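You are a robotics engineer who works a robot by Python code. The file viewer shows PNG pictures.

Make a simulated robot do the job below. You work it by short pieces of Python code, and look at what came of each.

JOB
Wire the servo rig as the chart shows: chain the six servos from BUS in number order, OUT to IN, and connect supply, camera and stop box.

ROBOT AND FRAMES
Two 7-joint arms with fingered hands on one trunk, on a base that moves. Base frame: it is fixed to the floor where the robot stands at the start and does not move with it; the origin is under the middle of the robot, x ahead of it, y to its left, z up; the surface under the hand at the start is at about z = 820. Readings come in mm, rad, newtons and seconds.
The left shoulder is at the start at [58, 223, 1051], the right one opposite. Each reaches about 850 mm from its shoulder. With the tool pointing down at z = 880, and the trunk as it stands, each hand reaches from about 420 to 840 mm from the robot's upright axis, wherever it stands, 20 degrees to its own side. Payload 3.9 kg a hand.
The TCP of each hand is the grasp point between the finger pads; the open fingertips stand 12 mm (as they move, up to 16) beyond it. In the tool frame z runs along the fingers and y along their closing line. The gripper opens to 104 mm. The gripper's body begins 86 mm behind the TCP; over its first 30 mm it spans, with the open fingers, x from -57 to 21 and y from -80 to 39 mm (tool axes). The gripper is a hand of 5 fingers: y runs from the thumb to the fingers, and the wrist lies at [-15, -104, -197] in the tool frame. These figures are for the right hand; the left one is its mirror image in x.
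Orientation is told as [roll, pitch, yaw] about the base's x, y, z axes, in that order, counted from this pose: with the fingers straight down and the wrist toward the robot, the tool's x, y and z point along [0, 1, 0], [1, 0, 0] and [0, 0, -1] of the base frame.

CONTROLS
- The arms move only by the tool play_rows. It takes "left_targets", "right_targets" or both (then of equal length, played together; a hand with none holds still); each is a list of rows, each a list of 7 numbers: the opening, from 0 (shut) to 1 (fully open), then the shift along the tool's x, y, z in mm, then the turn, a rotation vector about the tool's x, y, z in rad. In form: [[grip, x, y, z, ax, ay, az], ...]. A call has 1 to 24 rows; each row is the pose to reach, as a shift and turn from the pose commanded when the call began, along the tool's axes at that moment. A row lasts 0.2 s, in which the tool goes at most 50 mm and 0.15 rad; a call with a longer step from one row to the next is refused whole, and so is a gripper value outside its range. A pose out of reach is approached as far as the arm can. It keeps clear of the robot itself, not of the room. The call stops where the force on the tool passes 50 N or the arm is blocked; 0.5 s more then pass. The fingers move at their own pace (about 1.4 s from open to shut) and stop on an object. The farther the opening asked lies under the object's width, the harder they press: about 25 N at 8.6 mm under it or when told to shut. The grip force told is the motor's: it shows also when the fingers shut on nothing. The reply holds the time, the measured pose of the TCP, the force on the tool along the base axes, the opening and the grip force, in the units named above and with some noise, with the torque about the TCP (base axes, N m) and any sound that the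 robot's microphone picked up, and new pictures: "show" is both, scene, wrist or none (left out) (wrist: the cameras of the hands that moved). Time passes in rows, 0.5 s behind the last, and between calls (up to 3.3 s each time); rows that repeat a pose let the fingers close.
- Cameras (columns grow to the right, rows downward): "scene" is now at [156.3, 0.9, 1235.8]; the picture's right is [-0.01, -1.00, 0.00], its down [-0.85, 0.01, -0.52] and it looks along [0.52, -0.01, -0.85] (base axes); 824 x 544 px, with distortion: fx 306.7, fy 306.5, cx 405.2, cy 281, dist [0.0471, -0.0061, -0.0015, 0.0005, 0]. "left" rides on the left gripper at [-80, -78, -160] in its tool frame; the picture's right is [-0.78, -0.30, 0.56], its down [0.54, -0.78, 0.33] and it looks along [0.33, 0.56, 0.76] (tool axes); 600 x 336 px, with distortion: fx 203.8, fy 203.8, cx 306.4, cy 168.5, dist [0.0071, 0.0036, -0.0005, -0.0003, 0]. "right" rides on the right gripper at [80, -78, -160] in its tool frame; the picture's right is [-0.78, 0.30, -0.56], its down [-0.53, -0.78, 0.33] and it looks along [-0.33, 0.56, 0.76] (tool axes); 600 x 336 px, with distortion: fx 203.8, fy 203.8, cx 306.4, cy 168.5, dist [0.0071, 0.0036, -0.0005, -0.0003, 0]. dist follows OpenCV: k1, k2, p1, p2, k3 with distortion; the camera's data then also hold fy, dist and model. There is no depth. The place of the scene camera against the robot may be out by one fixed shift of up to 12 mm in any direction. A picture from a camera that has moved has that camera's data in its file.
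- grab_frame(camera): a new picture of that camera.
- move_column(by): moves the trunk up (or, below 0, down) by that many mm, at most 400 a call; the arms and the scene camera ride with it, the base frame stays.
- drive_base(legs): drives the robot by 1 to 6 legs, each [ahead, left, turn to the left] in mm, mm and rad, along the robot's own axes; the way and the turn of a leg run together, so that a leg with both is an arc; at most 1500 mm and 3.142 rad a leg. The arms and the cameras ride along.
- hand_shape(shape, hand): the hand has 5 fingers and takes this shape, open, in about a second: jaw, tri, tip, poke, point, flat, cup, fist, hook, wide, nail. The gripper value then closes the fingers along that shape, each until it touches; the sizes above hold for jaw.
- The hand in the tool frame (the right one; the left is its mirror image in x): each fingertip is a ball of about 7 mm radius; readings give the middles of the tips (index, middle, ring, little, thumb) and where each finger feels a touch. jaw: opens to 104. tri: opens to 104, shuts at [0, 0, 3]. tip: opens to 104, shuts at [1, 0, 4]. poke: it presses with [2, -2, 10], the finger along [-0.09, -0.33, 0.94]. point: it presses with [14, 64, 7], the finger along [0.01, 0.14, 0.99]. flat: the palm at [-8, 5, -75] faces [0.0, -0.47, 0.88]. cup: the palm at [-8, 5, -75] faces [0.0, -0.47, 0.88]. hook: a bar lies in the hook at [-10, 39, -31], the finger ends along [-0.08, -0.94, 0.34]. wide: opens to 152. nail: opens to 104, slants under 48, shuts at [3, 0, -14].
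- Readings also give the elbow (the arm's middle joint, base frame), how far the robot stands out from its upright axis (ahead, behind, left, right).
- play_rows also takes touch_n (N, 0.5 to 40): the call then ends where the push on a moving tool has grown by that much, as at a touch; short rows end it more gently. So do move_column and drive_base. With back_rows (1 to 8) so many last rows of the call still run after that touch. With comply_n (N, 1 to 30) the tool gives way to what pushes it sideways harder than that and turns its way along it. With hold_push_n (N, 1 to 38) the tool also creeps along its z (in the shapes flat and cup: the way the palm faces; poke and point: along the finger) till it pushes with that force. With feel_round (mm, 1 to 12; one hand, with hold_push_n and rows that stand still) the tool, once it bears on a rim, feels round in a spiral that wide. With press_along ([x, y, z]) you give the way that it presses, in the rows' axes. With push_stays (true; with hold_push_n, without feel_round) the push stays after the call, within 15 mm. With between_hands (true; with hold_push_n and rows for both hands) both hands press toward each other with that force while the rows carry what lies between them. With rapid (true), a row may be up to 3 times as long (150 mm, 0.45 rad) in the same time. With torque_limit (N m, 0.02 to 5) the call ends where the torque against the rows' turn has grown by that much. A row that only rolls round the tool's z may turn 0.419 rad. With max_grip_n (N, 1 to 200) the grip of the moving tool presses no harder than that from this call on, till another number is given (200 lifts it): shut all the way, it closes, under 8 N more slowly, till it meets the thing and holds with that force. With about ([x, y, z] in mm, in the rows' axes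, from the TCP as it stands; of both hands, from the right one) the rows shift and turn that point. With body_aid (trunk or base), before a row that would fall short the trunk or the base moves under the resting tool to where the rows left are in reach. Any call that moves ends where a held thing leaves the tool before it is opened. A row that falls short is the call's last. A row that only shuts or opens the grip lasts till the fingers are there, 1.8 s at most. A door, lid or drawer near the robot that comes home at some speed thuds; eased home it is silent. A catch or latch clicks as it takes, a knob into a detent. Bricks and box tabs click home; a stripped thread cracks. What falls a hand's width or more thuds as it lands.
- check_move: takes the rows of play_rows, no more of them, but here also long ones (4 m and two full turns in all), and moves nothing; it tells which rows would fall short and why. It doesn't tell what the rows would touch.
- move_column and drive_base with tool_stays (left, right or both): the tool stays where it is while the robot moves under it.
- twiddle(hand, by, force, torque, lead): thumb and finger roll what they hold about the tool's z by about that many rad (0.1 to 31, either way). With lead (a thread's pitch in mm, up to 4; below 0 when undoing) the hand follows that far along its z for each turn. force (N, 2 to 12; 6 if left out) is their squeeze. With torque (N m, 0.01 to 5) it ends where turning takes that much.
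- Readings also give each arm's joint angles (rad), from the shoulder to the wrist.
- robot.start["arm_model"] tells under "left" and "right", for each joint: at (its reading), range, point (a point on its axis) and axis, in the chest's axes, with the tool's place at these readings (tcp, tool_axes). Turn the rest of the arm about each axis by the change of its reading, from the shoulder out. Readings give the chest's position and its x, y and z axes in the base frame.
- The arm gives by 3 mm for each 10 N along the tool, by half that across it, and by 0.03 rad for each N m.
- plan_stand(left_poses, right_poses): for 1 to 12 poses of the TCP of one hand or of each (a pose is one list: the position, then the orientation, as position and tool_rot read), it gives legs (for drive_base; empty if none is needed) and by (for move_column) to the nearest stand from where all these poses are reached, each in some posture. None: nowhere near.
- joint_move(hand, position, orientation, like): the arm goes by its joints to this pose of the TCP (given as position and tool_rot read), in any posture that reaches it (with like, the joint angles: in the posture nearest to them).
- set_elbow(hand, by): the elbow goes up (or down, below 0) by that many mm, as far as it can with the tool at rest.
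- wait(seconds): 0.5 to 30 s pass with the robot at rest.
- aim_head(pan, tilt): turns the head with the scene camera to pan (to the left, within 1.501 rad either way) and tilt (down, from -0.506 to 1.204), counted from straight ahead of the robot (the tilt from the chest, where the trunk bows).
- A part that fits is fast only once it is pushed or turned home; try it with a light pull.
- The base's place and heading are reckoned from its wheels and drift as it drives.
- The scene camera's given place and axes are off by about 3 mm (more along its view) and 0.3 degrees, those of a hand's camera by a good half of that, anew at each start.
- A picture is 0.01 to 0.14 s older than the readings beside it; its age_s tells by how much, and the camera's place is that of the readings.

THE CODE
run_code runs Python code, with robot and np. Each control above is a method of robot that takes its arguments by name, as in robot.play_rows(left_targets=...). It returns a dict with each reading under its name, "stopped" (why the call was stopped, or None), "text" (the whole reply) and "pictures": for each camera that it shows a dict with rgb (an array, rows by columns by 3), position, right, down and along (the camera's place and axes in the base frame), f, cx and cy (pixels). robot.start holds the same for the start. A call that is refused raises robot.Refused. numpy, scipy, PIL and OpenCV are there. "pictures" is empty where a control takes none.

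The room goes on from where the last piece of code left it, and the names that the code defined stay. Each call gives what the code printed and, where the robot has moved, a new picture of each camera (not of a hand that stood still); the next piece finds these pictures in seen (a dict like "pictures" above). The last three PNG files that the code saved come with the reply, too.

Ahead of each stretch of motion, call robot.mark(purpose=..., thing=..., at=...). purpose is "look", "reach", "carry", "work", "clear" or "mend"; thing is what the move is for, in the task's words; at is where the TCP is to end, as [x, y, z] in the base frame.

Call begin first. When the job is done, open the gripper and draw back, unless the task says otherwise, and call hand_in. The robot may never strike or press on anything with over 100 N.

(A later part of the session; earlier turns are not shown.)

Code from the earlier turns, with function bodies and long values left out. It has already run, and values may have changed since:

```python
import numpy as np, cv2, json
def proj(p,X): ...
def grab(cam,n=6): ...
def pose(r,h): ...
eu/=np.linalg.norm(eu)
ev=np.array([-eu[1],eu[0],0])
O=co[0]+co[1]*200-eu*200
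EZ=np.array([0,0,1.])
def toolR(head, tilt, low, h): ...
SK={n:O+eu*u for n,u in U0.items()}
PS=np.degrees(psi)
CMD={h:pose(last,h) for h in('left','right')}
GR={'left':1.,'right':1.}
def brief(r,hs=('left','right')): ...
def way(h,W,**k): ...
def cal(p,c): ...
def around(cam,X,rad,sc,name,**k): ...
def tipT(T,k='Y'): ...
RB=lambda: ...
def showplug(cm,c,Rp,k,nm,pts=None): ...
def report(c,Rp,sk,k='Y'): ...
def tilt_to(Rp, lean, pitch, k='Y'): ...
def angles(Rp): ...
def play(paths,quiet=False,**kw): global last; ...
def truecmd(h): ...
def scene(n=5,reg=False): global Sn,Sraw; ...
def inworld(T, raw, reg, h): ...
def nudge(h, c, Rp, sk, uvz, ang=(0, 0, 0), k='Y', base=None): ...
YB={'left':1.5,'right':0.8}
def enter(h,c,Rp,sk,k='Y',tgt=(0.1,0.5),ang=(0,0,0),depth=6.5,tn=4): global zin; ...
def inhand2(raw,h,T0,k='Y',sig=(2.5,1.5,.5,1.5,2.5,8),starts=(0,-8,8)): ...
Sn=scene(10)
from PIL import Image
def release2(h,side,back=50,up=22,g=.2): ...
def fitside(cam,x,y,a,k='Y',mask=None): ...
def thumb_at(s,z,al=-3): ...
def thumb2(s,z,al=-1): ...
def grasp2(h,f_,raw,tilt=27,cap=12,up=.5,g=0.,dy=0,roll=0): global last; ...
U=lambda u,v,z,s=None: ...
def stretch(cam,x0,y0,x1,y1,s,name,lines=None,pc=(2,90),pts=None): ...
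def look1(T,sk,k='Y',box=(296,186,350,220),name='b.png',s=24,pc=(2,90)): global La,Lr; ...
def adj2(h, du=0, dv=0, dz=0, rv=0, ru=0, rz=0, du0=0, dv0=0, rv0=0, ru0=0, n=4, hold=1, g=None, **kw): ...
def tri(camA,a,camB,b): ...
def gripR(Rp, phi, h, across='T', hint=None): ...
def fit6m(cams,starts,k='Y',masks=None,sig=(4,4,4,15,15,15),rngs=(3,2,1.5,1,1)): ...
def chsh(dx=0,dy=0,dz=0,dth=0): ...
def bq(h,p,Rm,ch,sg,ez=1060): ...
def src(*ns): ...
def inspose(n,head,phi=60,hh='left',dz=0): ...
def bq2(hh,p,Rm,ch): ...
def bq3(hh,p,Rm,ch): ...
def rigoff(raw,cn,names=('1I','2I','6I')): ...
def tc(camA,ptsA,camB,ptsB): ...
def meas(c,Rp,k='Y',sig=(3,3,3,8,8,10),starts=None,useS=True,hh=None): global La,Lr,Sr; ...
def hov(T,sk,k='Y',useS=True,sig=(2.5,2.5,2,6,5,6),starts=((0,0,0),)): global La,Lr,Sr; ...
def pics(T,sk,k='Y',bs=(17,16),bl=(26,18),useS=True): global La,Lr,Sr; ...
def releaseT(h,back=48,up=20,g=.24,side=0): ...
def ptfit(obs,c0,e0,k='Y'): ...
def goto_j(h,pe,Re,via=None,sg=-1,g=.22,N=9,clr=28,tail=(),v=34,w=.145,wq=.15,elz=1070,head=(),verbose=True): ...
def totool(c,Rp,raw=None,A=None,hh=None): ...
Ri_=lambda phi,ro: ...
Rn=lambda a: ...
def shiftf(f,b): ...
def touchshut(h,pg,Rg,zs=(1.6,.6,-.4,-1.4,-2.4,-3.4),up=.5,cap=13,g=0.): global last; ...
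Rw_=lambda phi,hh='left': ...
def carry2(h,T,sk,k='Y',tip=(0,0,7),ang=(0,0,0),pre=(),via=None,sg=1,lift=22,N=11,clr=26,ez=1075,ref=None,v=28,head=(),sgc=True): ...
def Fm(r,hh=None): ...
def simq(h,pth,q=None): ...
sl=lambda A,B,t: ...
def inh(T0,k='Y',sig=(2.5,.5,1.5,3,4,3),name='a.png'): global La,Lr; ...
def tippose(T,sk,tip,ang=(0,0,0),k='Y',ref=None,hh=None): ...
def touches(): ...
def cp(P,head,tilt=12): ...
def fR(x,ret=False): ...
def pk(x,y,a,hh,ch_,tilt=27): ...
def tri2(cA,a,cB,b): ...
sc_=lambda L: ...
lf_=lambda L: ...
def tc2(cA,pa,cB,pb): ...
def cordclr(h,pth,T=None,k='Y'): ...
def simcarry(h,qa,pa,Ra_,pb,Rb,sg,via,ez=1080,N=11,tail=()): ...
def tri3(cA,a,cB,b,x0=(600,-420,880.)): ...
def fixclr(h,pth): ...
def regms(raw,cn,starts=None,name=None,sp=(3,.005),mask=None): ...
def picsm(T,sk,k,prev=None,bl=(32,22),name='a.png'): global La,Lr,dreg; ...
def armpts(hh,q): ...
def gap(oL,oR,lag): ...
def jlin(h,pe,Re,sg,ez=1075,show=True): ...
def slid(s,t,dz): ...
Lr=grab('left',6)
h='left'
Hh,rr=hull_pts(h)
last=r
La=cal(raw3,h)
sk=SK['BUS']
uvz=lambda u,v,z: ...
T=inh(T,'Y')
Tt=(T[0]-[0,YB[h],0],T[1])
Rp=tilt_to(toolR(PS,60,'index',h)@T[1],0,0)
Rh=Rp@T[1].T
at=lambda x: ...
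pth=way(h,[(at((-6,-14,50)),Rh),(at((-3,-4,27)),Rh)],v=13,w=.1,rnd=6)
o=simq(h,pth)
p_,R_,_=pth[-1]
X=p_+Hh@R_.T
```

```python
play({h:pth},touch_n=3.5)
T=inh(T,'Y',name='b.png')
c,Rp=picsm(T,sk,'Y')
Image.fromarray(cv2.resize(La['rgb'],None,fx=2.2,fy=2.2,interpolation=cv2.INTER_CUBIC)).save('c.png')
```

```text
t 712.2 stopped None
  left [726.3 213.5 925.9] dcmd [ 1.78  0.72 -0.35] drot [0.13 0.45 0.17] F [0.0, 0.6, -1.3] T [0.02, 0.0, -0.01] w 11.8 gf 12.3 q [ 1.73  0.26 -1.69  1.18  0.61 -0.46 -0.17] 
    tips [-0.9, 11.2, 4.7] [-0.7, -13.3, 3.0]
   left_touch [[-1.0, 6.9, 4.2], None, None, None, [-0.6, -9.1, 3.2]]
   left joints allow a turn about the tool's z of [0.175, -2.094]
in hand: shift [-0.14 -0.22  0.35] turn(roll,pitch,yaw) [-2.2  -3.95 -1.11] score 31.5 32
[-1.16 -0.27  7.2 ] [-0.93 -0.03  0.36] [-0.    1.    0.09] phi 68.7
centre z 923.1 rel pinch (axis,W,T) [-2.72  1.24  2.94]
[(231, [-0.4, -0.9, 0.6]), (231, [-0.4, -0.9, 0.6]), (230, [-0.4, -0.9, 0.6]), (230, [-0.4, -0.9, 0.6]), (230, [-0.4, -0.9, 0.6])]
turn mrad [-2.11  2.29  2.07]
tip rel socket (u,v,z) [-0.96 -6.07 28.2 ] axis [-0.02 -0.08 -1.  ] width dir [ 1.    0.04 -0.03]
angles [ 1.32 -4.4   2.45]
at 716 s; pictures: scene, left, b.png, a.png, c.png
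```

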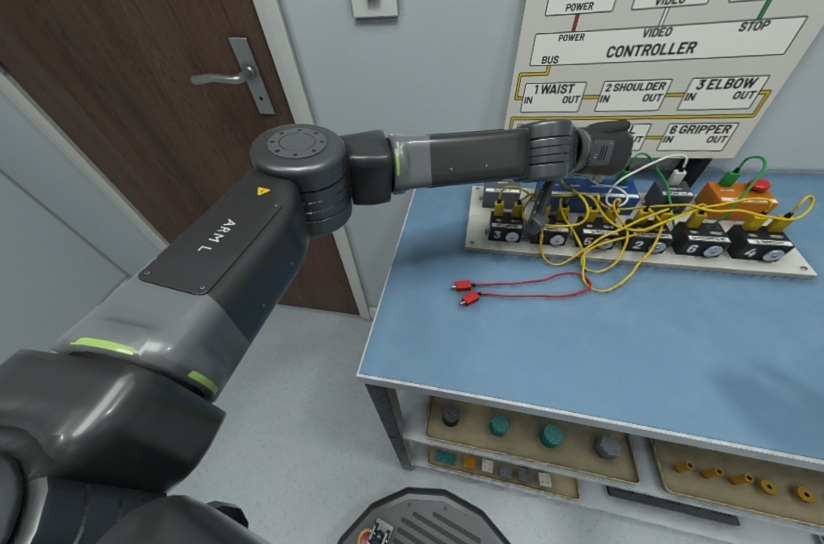

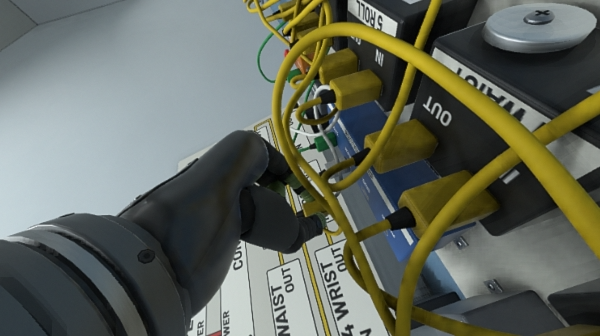

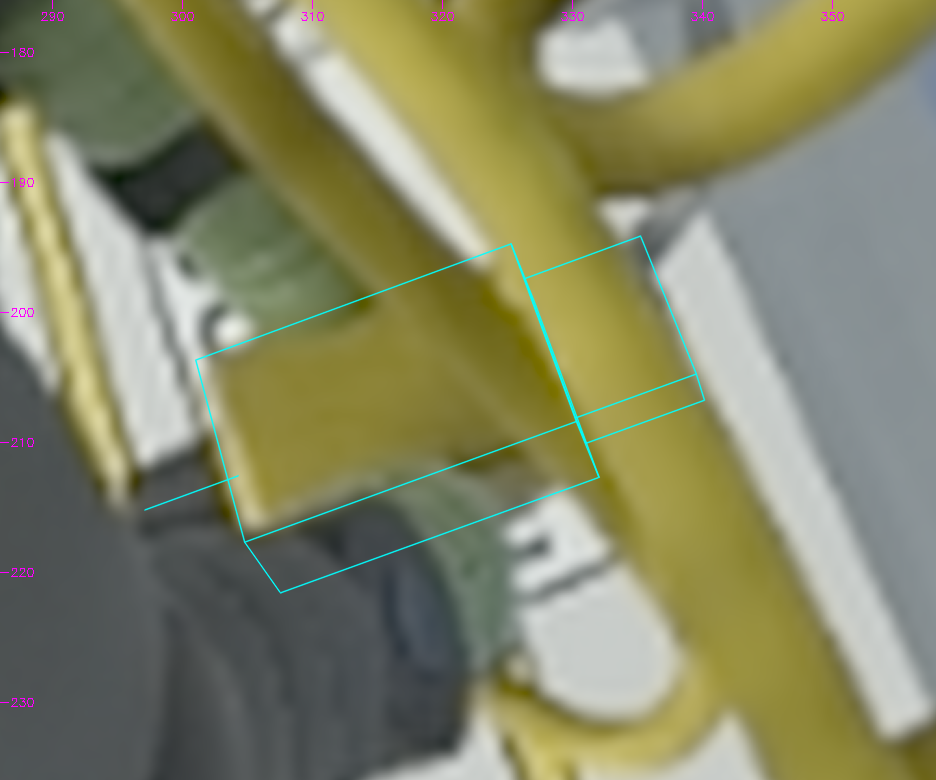

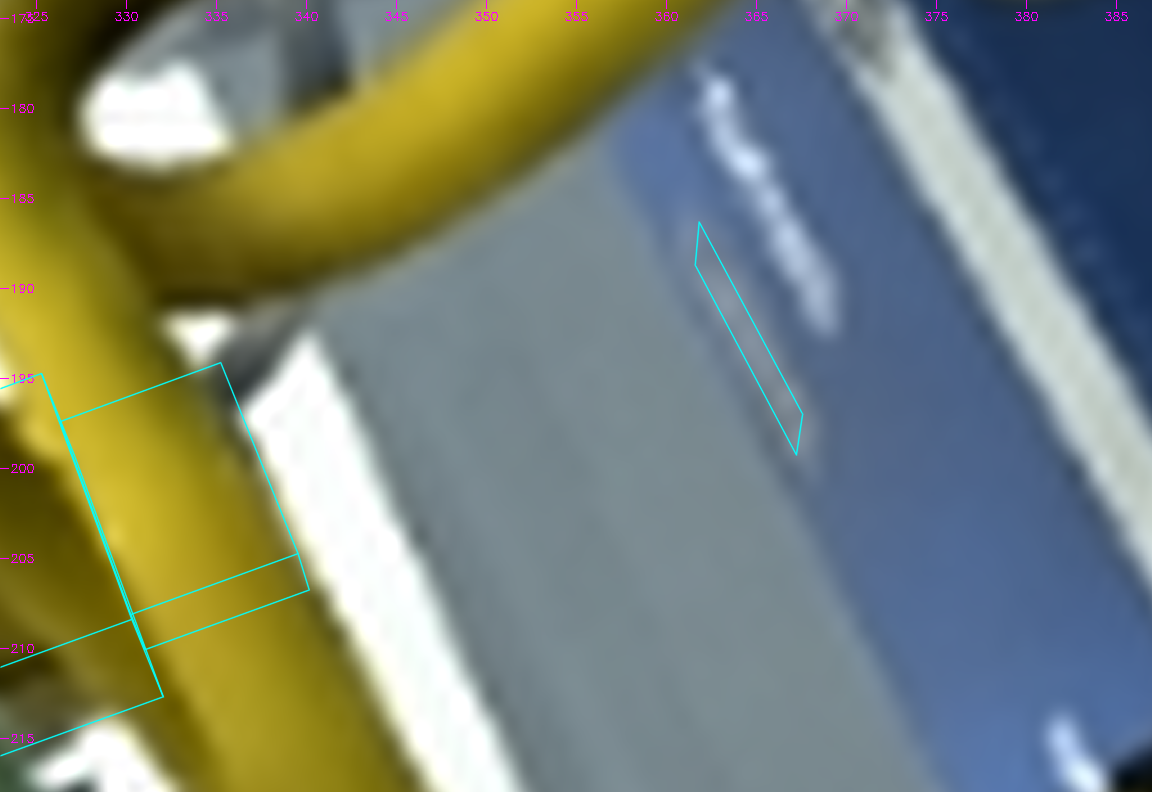

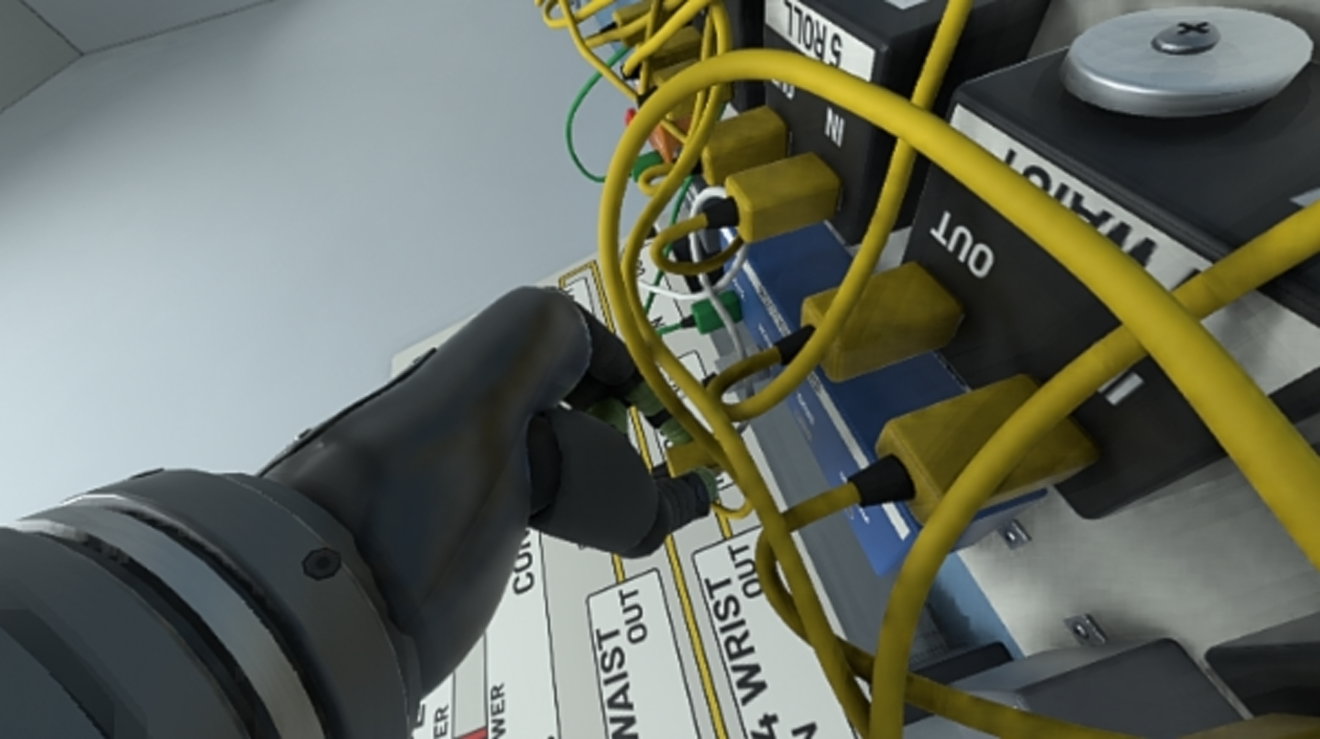

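```python
def mkT(p,ax,w):
    ax=np.array(ax,float); ax/=np.linalg.norm(ax); w=np.array(w,float); w-=ax*(ax@w); w/=np.linalg.norm(w); return (np.array(p,float),np.array([ax,w,np.cross(ax,w)]).T)
T=mkT([-1,0,7.85],[-.904,-.02,.427],[0,1,.04])
c,Rp=inworld(T,Lr,La,h); report(c,Rp,sk); print(angles(Rp))
Rr=grab('right',8); Ra=cal(Rr,'right')
print(proj(Ra,c),np.linalg.norm(Ra['position']-c))
Image.fromarray(cv2.resize(Ra['rgb'],None,fx=2,fy=2,interpolation=cv2.INTER_CUBIC)).save('c.png')
```

```text
tip rel socket (u,v,z) [-0.31 -3.93 28.  ] axis [-0.01 -0.01 -1.  ] width dir [ 1.    0.   -0.01]
[ 0.37 -0.43  0.04]
[[263.6  262.04]] 622.0638224856416
at 716 s; pictures: c.png
```

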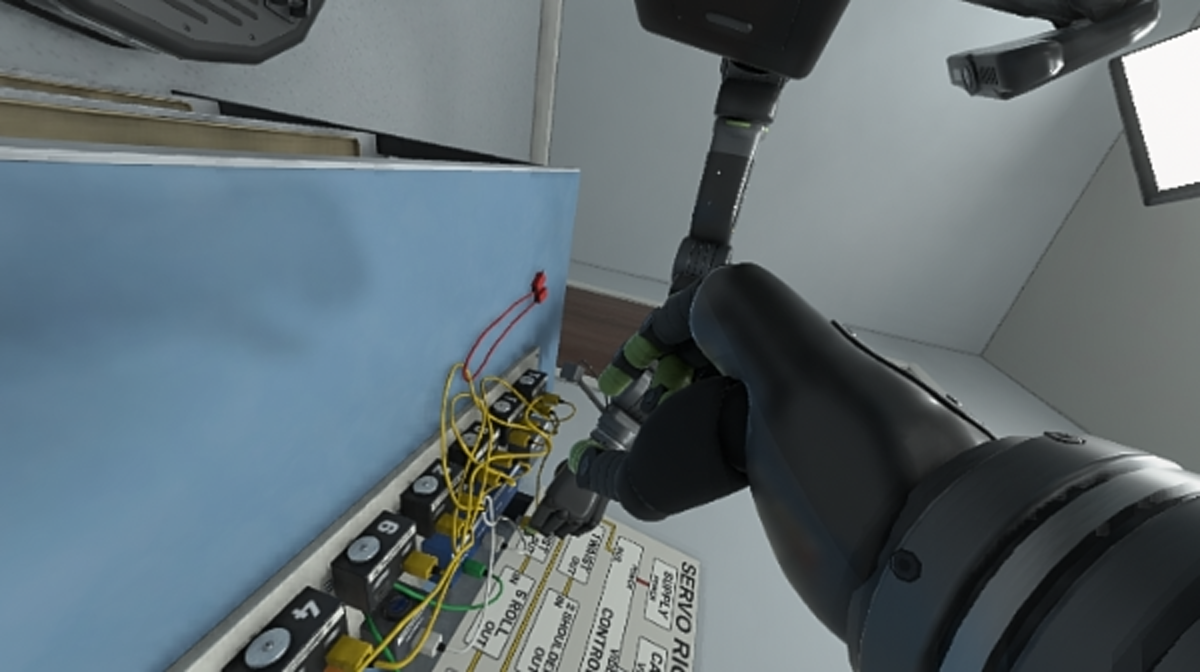

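```python
CMD[h]=(truecmd(h),CMD[h][1])
a1=nudge(h,c,Rp,sk,(-1.5,-1,15),(0,0,0)); a2=nudge(h,c,Rp,sk,(0,0,6),(0,0,0))
play({h:way(h,[a1,a2],v=7,w=.05,rnd=4)},touch_n=3)
Tp=T
T=inh(T,'Y',name='b.png')
c,Rp=picsm(T,sk,'Y')
Image.fromarray(cv2.resize(La['rgb'],None,fx=2.2,fy=2.2,interpolation=cv2.INTER_CUBIC)).save('c.png')
```

```text
t 717.4 stopped None
  left [729.3 213.2 904.5] dcmd [ 0.95 -0.3  -0.06] drot [0.03 0.37 0.17] F [0.7, -0.6, -0.8] T [-0.03, 0.0, 0.03] w 11.8 gf 11.7 q [ 1.68  0.25 -1.68  1.14  0.56 -0.44 -0.16] 
    tips [-0.9, 11.2, 4.7] [-0.7, -13.3, 3.0]
   left_touch [[-1.1, 6.8, 4.1], None, None, None, [-0.3, -8.5, 3.3]]
   left joints allow a turn about the tool's z of [0.175, -1.92]
in hand: shift [ 0.12  0.09 -0.21] turn(roll,pitch,yaw) [ 3.06 -8.01 -4.47] score 49.2 58
[-1.25 -0.3   7.43] [-0.95 -0.1   0.29] [-0.09  1.    0.02] phi 72.8
centre z 899.4 rel pinch (axis,W,T) [-2.76  1.37  3.19]
[(203, [1.3, -1.7, 3.0]), (202, [0.8, -0.4, 1.1]), (201, [1.5, -0.1, 0.8]), (201, [0.8, -0.4, 1.1]), (201, [1.5, -0.1, 0.8])]
turn mrad [-7.07  3.42  3.2 ]
tip rel socket (u,v,z) [-2.3  -4.45  6.08] axis [-0.09 -0.15 -0.98] width dir [ 0.99 -0.06 -0.08]
angles [ 5.15 -8.65 -3.3 ]
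at 723 s; pictures: scene, left, b.png, a.png, c.png
```

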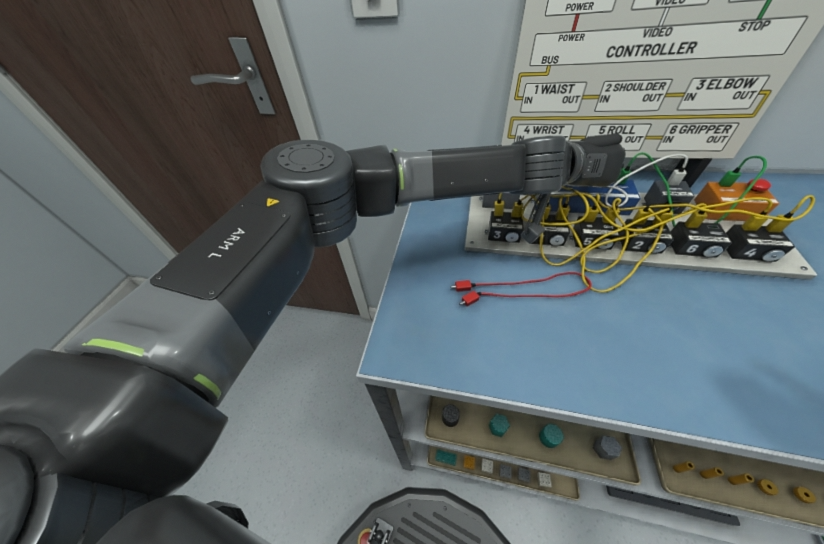

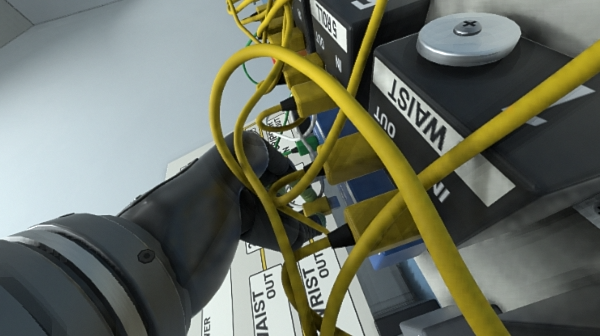

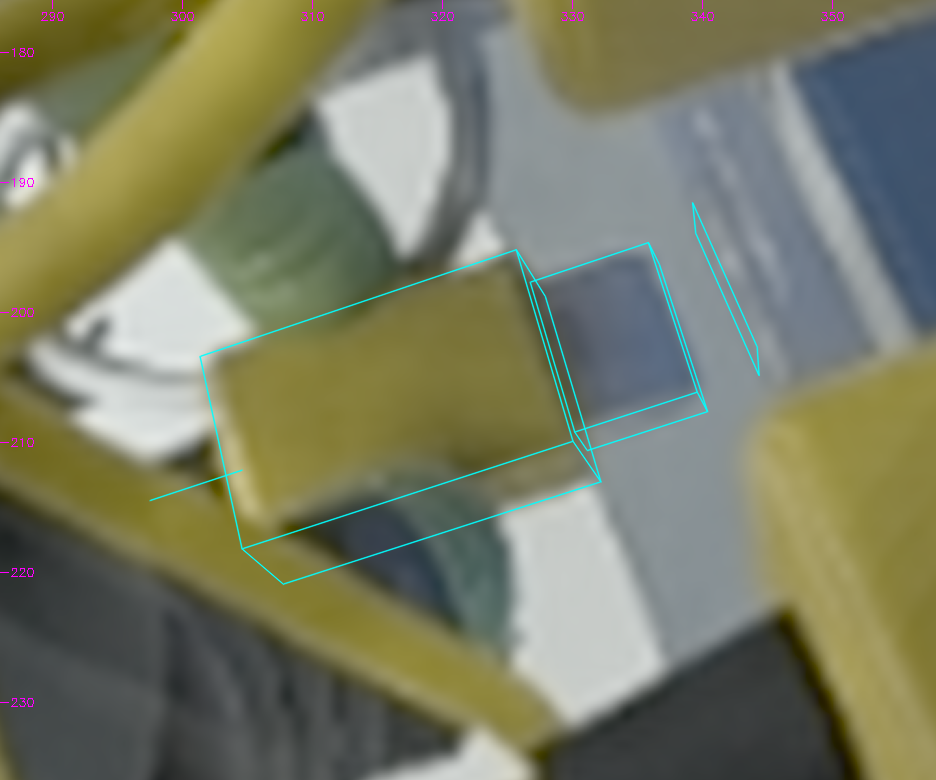

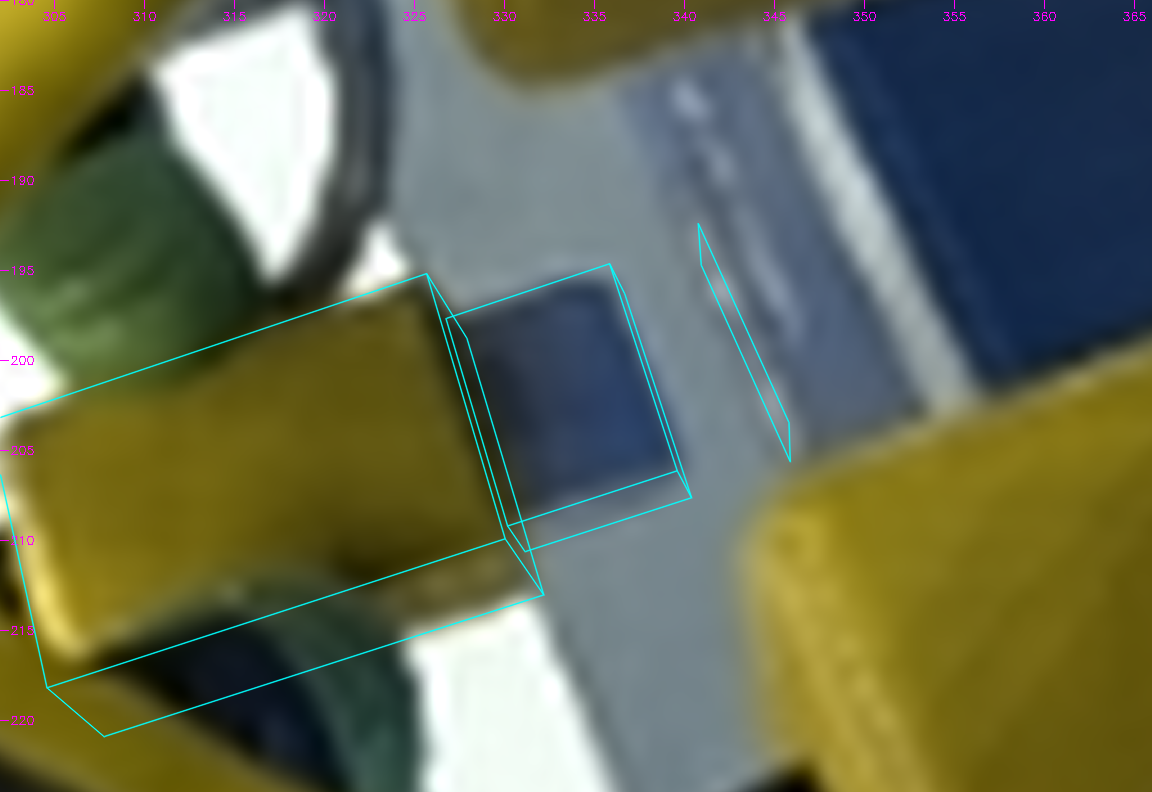

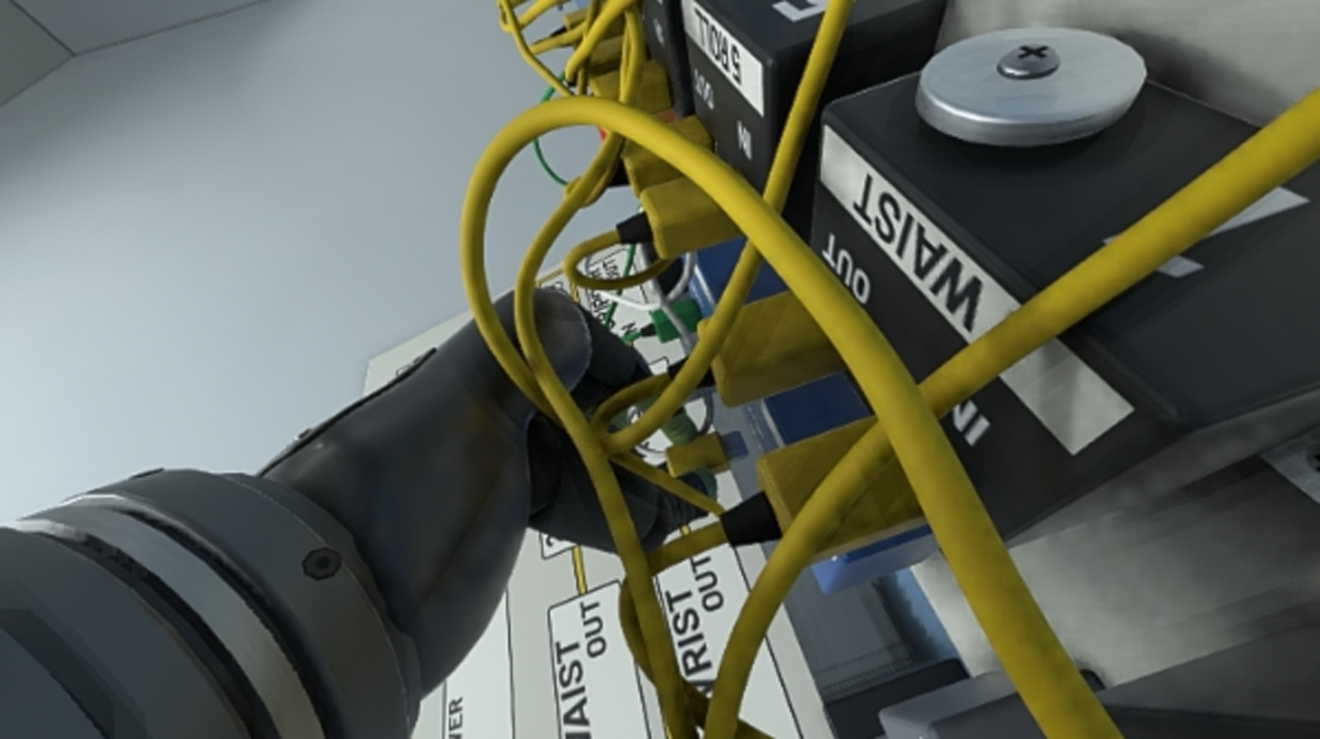

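```python
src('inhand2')
for ph in(61,65,69):
    T0=mkT([-1,0,7.85],[-np.sin(np.radians(ph)),-.03,np.cos(np.radians(ph))],[-.008,1,.06]); w=np.array([-.008,1,.06]); w/=np.linalg.norm(w)
    ax=np.array([-np.sin(np.radians(ph)),0,np.cos(np.radians(ph))]); ax-=w*(w@ax); T0=mkT([-1,0,7.85],ax,w)
    T2=inhand2(Lr,h,T0,k='Y',sig=(2.5,.3,.7,.7,5,.5),starts=(0,)); print(T2[0],T2[1][:,0],T2[1][:,1],np.degrees(np.arctan2(abs(T2[1][0,0]),T2[1][2,0])).round(1))
    c,Rp=inworld(T2,Lr,La,h); report(c,Rp,sk); print(angles(Rp))
showplug(La,c,Rp,'Y','a.png')
c,Rp=inworld(Tp,Lr,La,h); report(c,Rp,sk); print(angles(Rp)); showplug(La,c,Rp,'Y','b.png')
```

```text
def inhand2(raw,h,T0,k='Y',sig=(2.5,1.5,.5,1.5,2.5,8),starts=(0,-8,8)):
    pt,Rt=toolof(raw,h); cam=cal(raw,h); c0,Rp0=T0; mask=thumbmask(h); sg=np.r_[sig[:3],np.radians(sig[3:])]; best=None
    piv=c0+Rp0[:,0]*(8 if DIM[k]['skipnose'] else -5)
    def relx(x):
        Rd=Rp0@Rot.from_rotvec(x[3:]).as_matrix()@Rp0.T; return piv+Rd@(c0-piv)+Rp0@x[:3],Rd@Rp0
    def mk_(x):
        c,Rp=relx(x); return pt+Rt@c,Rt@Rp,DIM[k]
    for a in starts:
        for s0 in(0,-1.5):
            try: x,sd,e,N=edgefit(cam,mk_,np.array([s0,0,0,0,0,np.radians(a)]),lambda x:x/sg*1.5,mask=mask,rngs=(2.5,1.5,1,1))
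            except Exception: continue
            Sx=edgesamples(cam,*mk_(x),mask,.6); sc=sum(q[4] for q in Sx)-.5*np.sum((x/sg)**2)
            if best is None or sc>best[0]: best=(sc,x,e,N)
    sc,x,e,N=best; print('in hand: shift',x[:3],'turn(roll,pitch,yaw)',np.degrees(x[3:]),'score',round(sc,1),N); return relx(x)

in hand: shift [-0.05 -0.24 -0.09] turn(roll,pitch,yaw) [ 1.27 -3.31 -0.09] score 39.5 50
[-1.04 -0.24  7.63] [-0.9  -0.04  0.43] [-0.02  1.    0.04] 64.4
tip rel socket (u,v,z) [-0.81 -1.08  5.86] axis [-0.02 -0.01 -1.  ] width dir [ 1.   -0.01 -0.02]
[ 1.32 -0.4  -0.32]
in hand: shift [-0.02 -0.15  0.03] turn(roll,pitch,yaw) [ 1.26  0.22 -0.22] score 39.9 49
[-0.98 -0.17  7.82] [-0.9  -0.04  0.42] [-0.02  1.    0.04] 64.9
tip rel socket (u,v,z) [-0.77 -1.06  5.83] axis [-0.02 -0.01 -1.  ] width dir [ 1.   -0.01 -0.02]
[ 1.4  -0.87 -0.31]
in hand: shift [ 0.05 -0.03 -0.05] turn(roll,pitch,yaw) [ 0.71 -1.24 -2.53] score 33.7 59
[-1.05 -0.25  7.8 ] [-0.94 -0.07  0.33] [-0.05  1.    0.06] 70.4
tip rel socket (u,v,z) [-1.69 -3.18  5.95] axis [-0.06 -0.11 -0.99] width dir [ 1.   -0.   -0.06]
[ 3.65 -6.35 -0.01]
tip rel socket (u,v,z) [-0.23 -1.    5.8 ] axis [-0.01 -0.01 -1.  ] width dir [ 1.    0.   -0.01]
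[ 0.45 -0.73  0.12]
at 723 s; pictures: a.png, b.png
```

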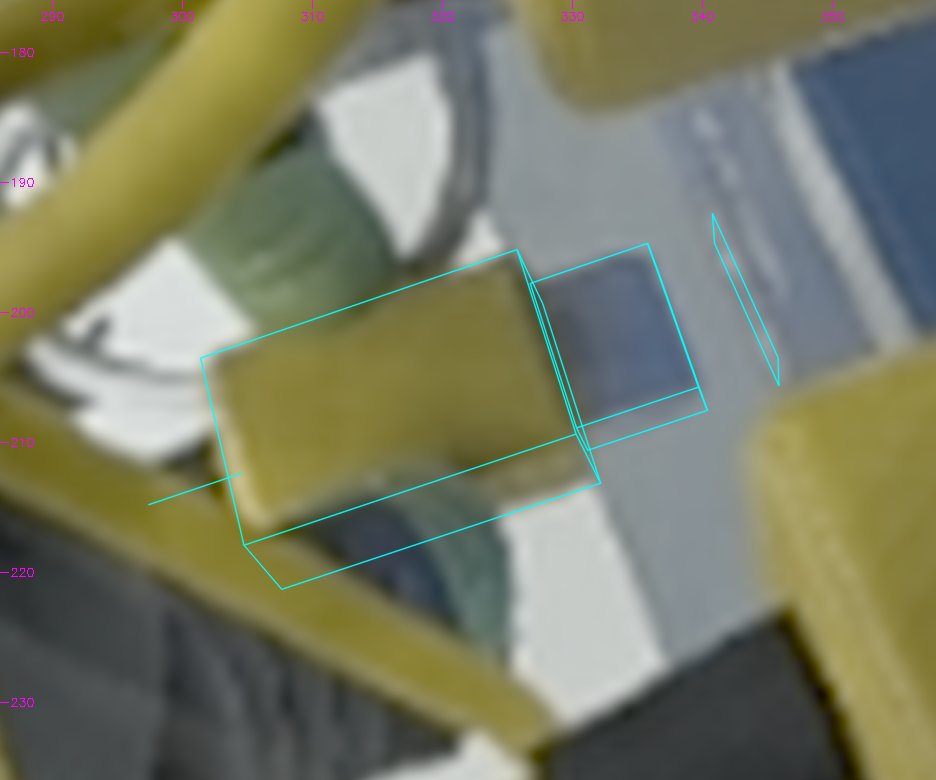

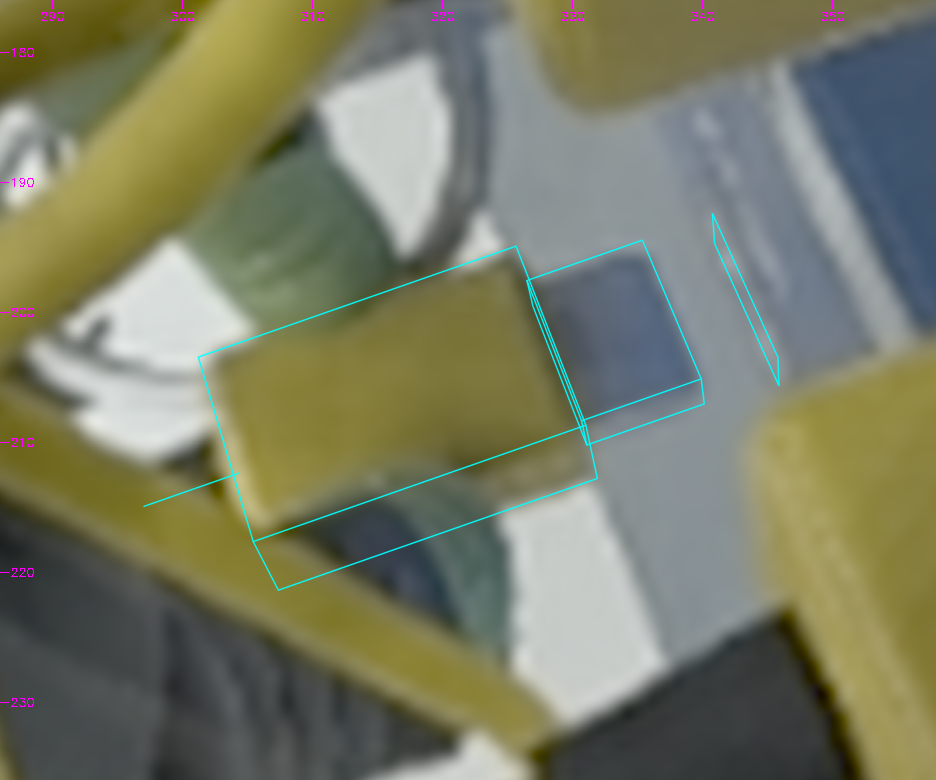

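```python
T=mkT([-.98,-.17,7.82],[-.906,-.04,.421],[-.02,1,.04])
c,Rp=inworld(T,Lr,La,h)
robot.mark(purpose='work',thing='yellow plug into BUS',at=[float(x) for x in pose(last,h)[0]-EZ*15])
CMD[h]=(truecmd(h),CMD[h][1])
enter(h,c,Rp,sk,'Y',tgt=(0.2,0.8),ang=(-.7,0,0),tn=3)
c,Rp=picsm(T,sk,'Y'); print(Fm() if False else '')
```

```text
t 725.2 stopped stopped in row 7 (left hand): the force on the tool changed by as much as was asked; the commanded pose now lies on the row's line, as far along as the tool got
  left [730.9 211.7 896.4] dcmd [0. 0. 0.] drot [0. 0. 0.] F [-0.7, 0.7, 3.1] T [0.01, -0.02, 0.03] w 11.8 gf 11.8 q [ 1.65  0.24 -1.66  1.12  0.51 -0.43 -0.15] 
    tips [-0.9, 11.2, 4.7] [0.5, -13.8, 3.2]
   left_touch [[0.2, 7.1, 3.9], None, None, None, [1.1, -8.9, 3.1]]
   left joints allow a turn about the tool's z of [0.175, -1.92]
   stopped in row 7 (left hand) the force on the tool changed by as much as was asked; the commanded pose now lies on the row's line, as far along as the tool got
moved [ 1.84  1.2  -8.1 ] -> tip z about -2.3
[(204, [1.3, -0.0, -0.5]), (203, [1.3, -0.0, -0.5]), (202, [1.3, -0.0, -0.5]), (202, [1.3, -0.0, -0.5]), (202, [0.4, -0.4, -0.5])]
turn mrad [8.68 0.34 0.81]
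tip rel socket (u,v,z) [1.36 1.86 0.1 ] axis [-0.01  0.   -1.  ] width dir [ 1.   -0.01 -0.01]
angles [ 0.87  0.24 -0.49]
at 725 s; pictures: scene, left, a.png
```

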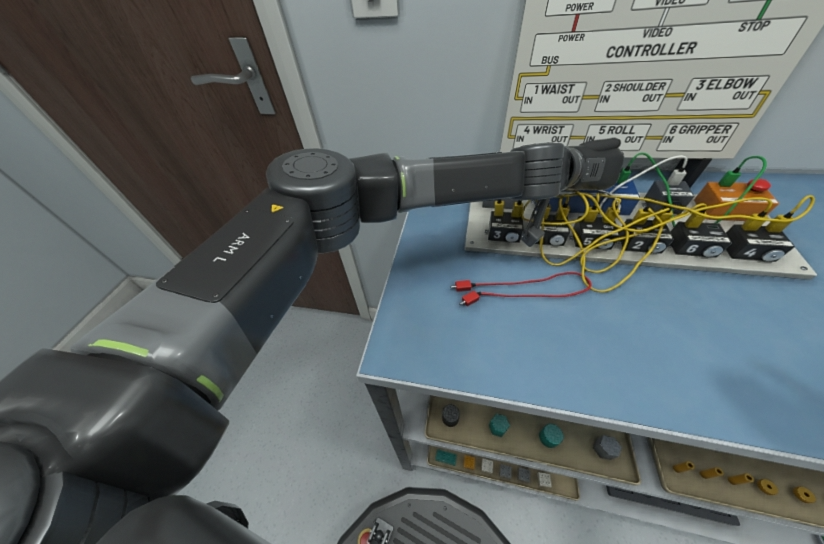

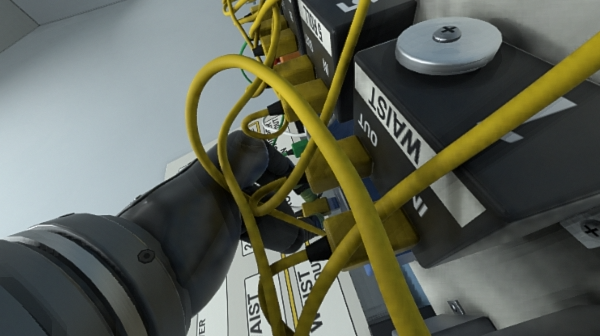

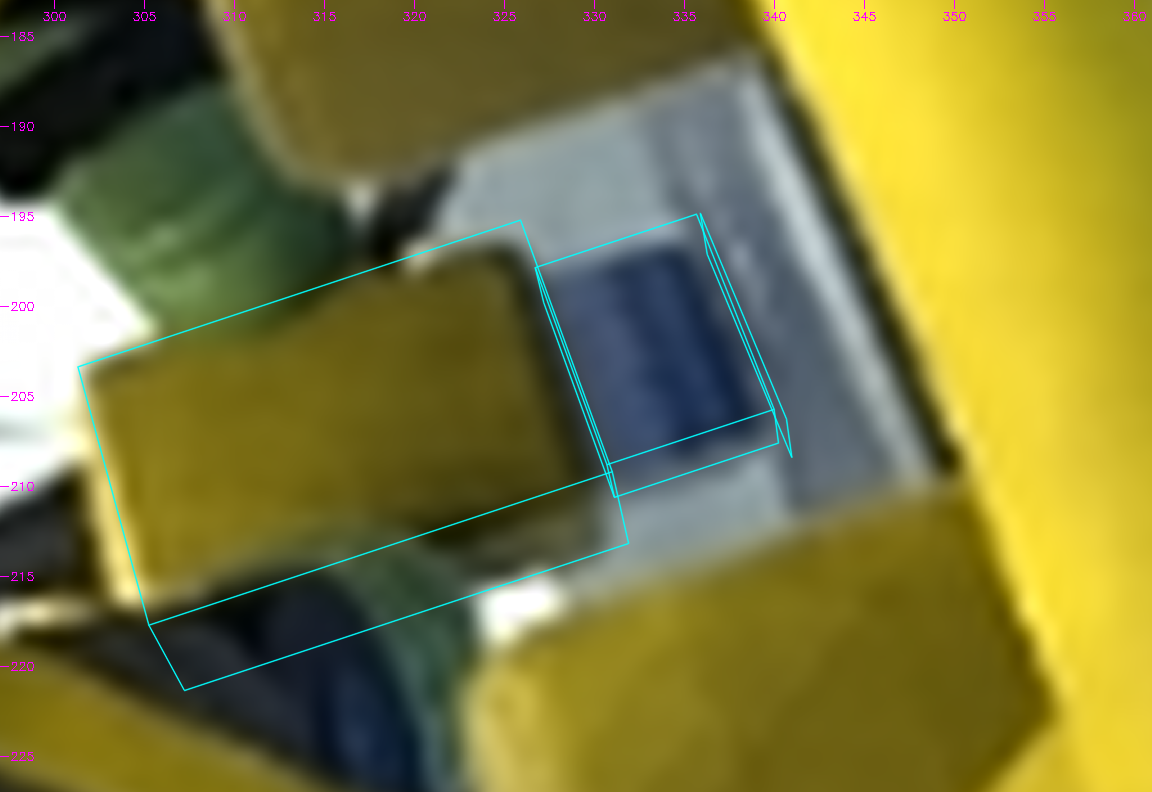

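```python
CMD[h]=(truecmd(h),CMD[h][1]); b=CMD[h]; z0=pose(last,h)[0].copy(); print(b[0]-z0)
sh=-eu*1.0-ev*1.7
play({h:[(b[0]+EZ*3,b[1],GR[h]),(b[0]+EZ*5+sh,b[1],GR[h])]},quiet=True)
c,Rp=picsm(T,sk,'Y',name='b.png'); print('moved',RB()@(pose(last,h)[0]-z0))
T2=inhand2(Lr,h,T,k='Y',sig=(2.5,.3,.7,.7,5,.5),starts=(0,)); print(T2[0],T2[1][:,0],T2[1][:,1],np.degrees(np.arctan2(abs(T2[1][0,0]),T2[1][2,0])).round(1))
c,Rp=inworld(T2,Lr,La,h); report(c,Rp,sk); print(angles(Rp)); showplug(La,c,Rp,'Y','a.png'); brief(last,(h,))
```

```text
[-0.49  1.5   1.01]
[(213, [2.0, -2.3, 1.8]), (206, [1.4, -2.1, 1.7]), (202, [1.9, -0.6, -0.3]), (199, [0.8, -0.6, -0.2]), (198, [1.0, -0.9, 0.3])]
turn mrad [-7.6   6.24  7.14]
tip rel socket (u,v,z) [-0.09 -1.09  4.11] axis [-0.02 -0.01 -1.  ] width dir [ 1.   -0.   -0.02]
angles [ 1.11 -0.67 -0.17]
moved [-2.18 -1.32  5.6 ]
in hand: shift [-0.12 -0.03  0.07] turn(roll,pitch,yaw) [ 0.31 -2.07 -2.4 ] score 45.7 56
[-0.96 -0.4   7.53] [-0.92 -0.08  0.39] [-0.07  1.    0.05] 67.2
tip rel socket (u,v,z) [-1.25 -2.11  4.3 ] axis [-0.06 -0.05 -1.  ] width dir [ 1.   -0.01 -0.06]
[ 3.53 -2.73 -0.55]
t 726.0 stopped None
  left [729.1 213.5 902. ] dcmd [ 0.58 -0.27 -0.41] drot [0. 0. 0.] F [0.0, -0.9, -1.2] T [0.02, -0.03, -0.03] w 11.8 gf 11.9 q [ 1.66  0.26 -1.66  1.15  0.52 -0.44 -0.15] 
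    tips [-0.9, 11.2, 4.7] [0.5, -13.8, 3.2]
   left_touch [[-0.2, 6.8, 4.0], None, None, None, [1.1, -9.3, 3.5]]
   left joints allow a turn about the tool's z of [0.175, -1.92]
at 728 s; pictures: scene, left, b.png, a.png
```

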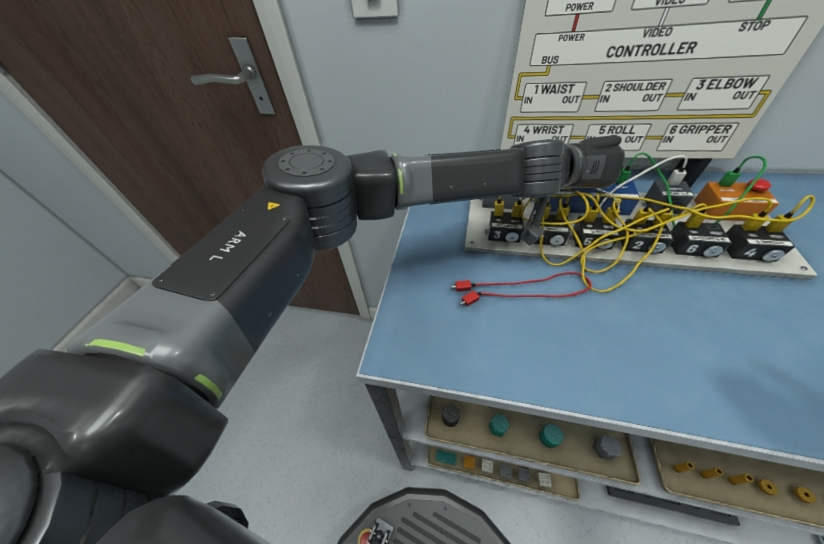

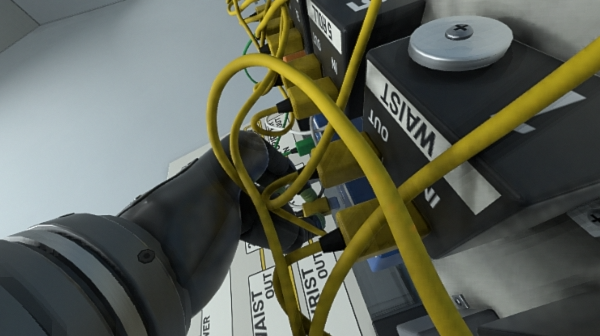

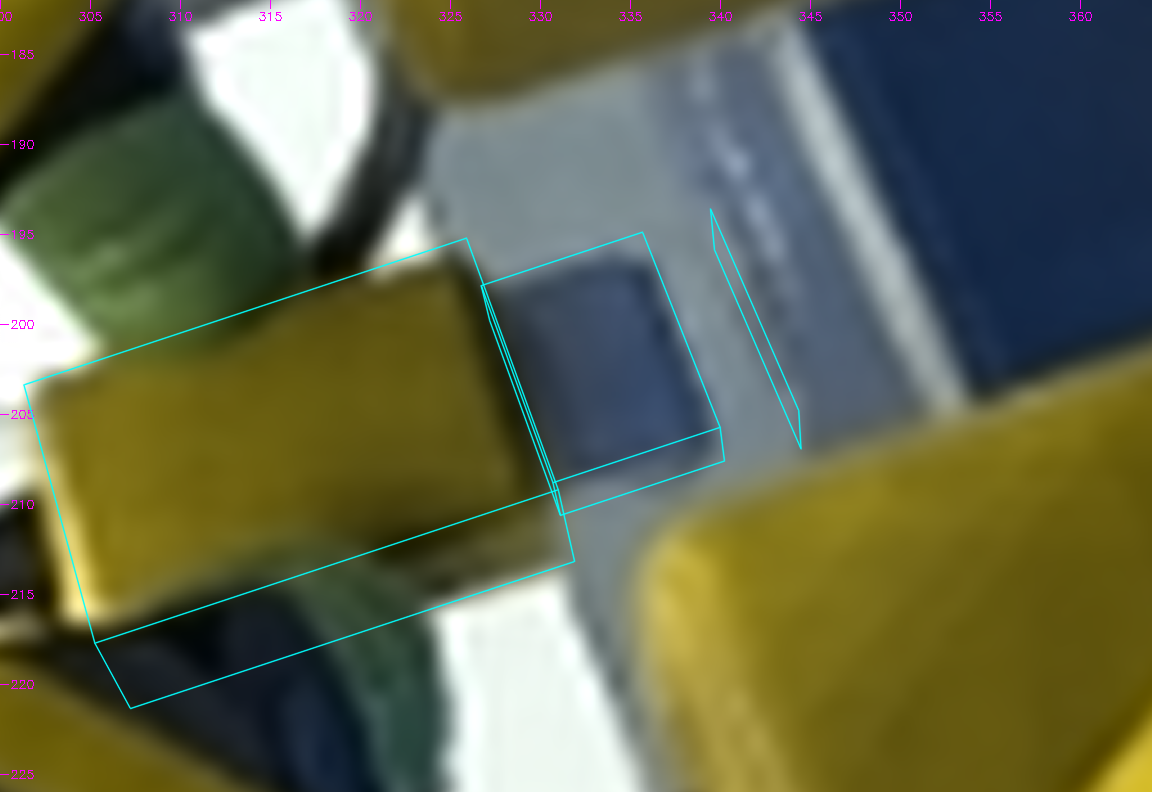

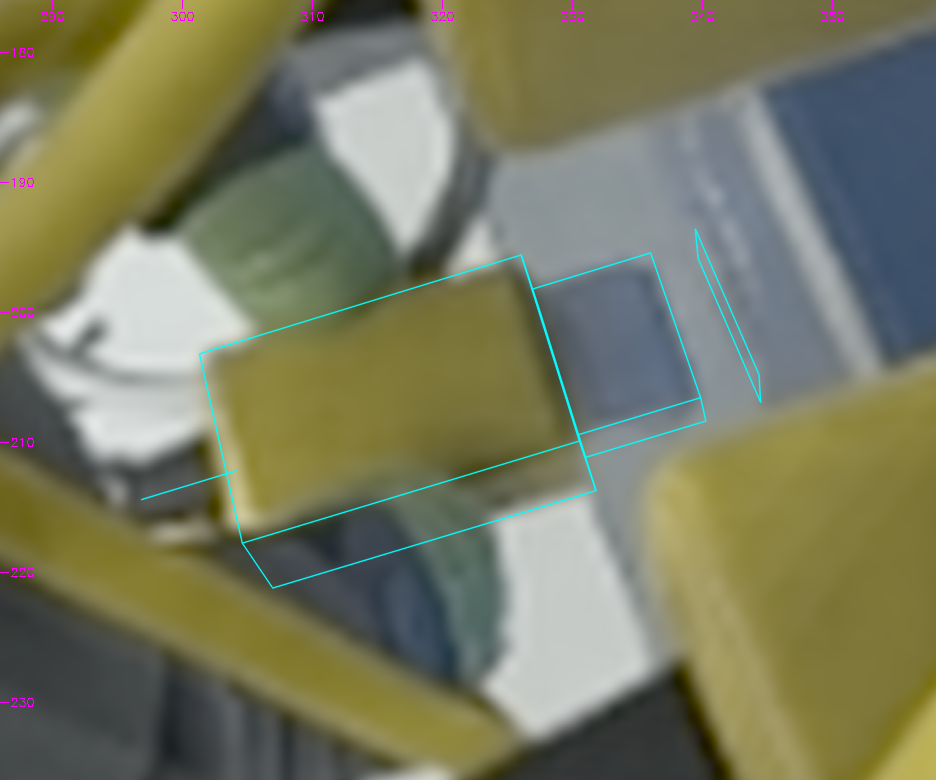

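```python
T=T2; CMD[h]=(truecmd(h),CMD[h][1])
enter(h,c,Rp,sk,'Y',tgt=(0.0,-2.0),ang=(-2.5,0,0),tn=3)
c,Rp=picsm(T,sk,'Y')
```

```text
t 733.6 stopped stopped in row 7 (left hand): the force on the tool changed by as much as was asked; the commanded pose now lies on the row's line, as far along as the tool got
  left [728.5 212.7 895.3] dcmd [0. 0. 0.] drot [0. 0. 0.] F [-1.5, 0.2, 0.4] T [0.01, -0.05, 0.0] w 11.8 gf 12.6 q [ 1.61  0.26 -1.6   1.15  0.44 -0.42 -0.11] 
    tips [-0.9, 11.2, 4.7] [0.5, -13.8, 3.2]
   left_touch [[-0.2, 7.1, 3.6], None, None, None, [1.3, -8.9, 3.1]]
   left joints allow a turn about the tool's z of [0.175, -1.745]
   stopped in row 7 (left hand) the force on the tool changed by as much as was asked; the commanded pose now lies on the row's line, as far along as the tool got
moved [ 0.63 -0.77 -6.7 ] -> tip z about -2.4
[(232, [1.3, -1.5, -0.9]), (232, [1.2, -1.9, -0.6]), (232, [1.2, -1.9, -0.6]), (232, [1.2, -1.9, -0.6]), (232, [1.3, -1.9, -0.6])]
turn mrad [10.84  4.02  8.31]
tip rel socket (u,v,z) [ 0.33  0.06 -1.1 ] axis [-0.01 -0.03 -1.  ] width dir [ 1.   -0.01 -0.01]
angles [ 0.8  -1.62 -0.4 ]
at 736 s; pictures: scene, left, a.png
```

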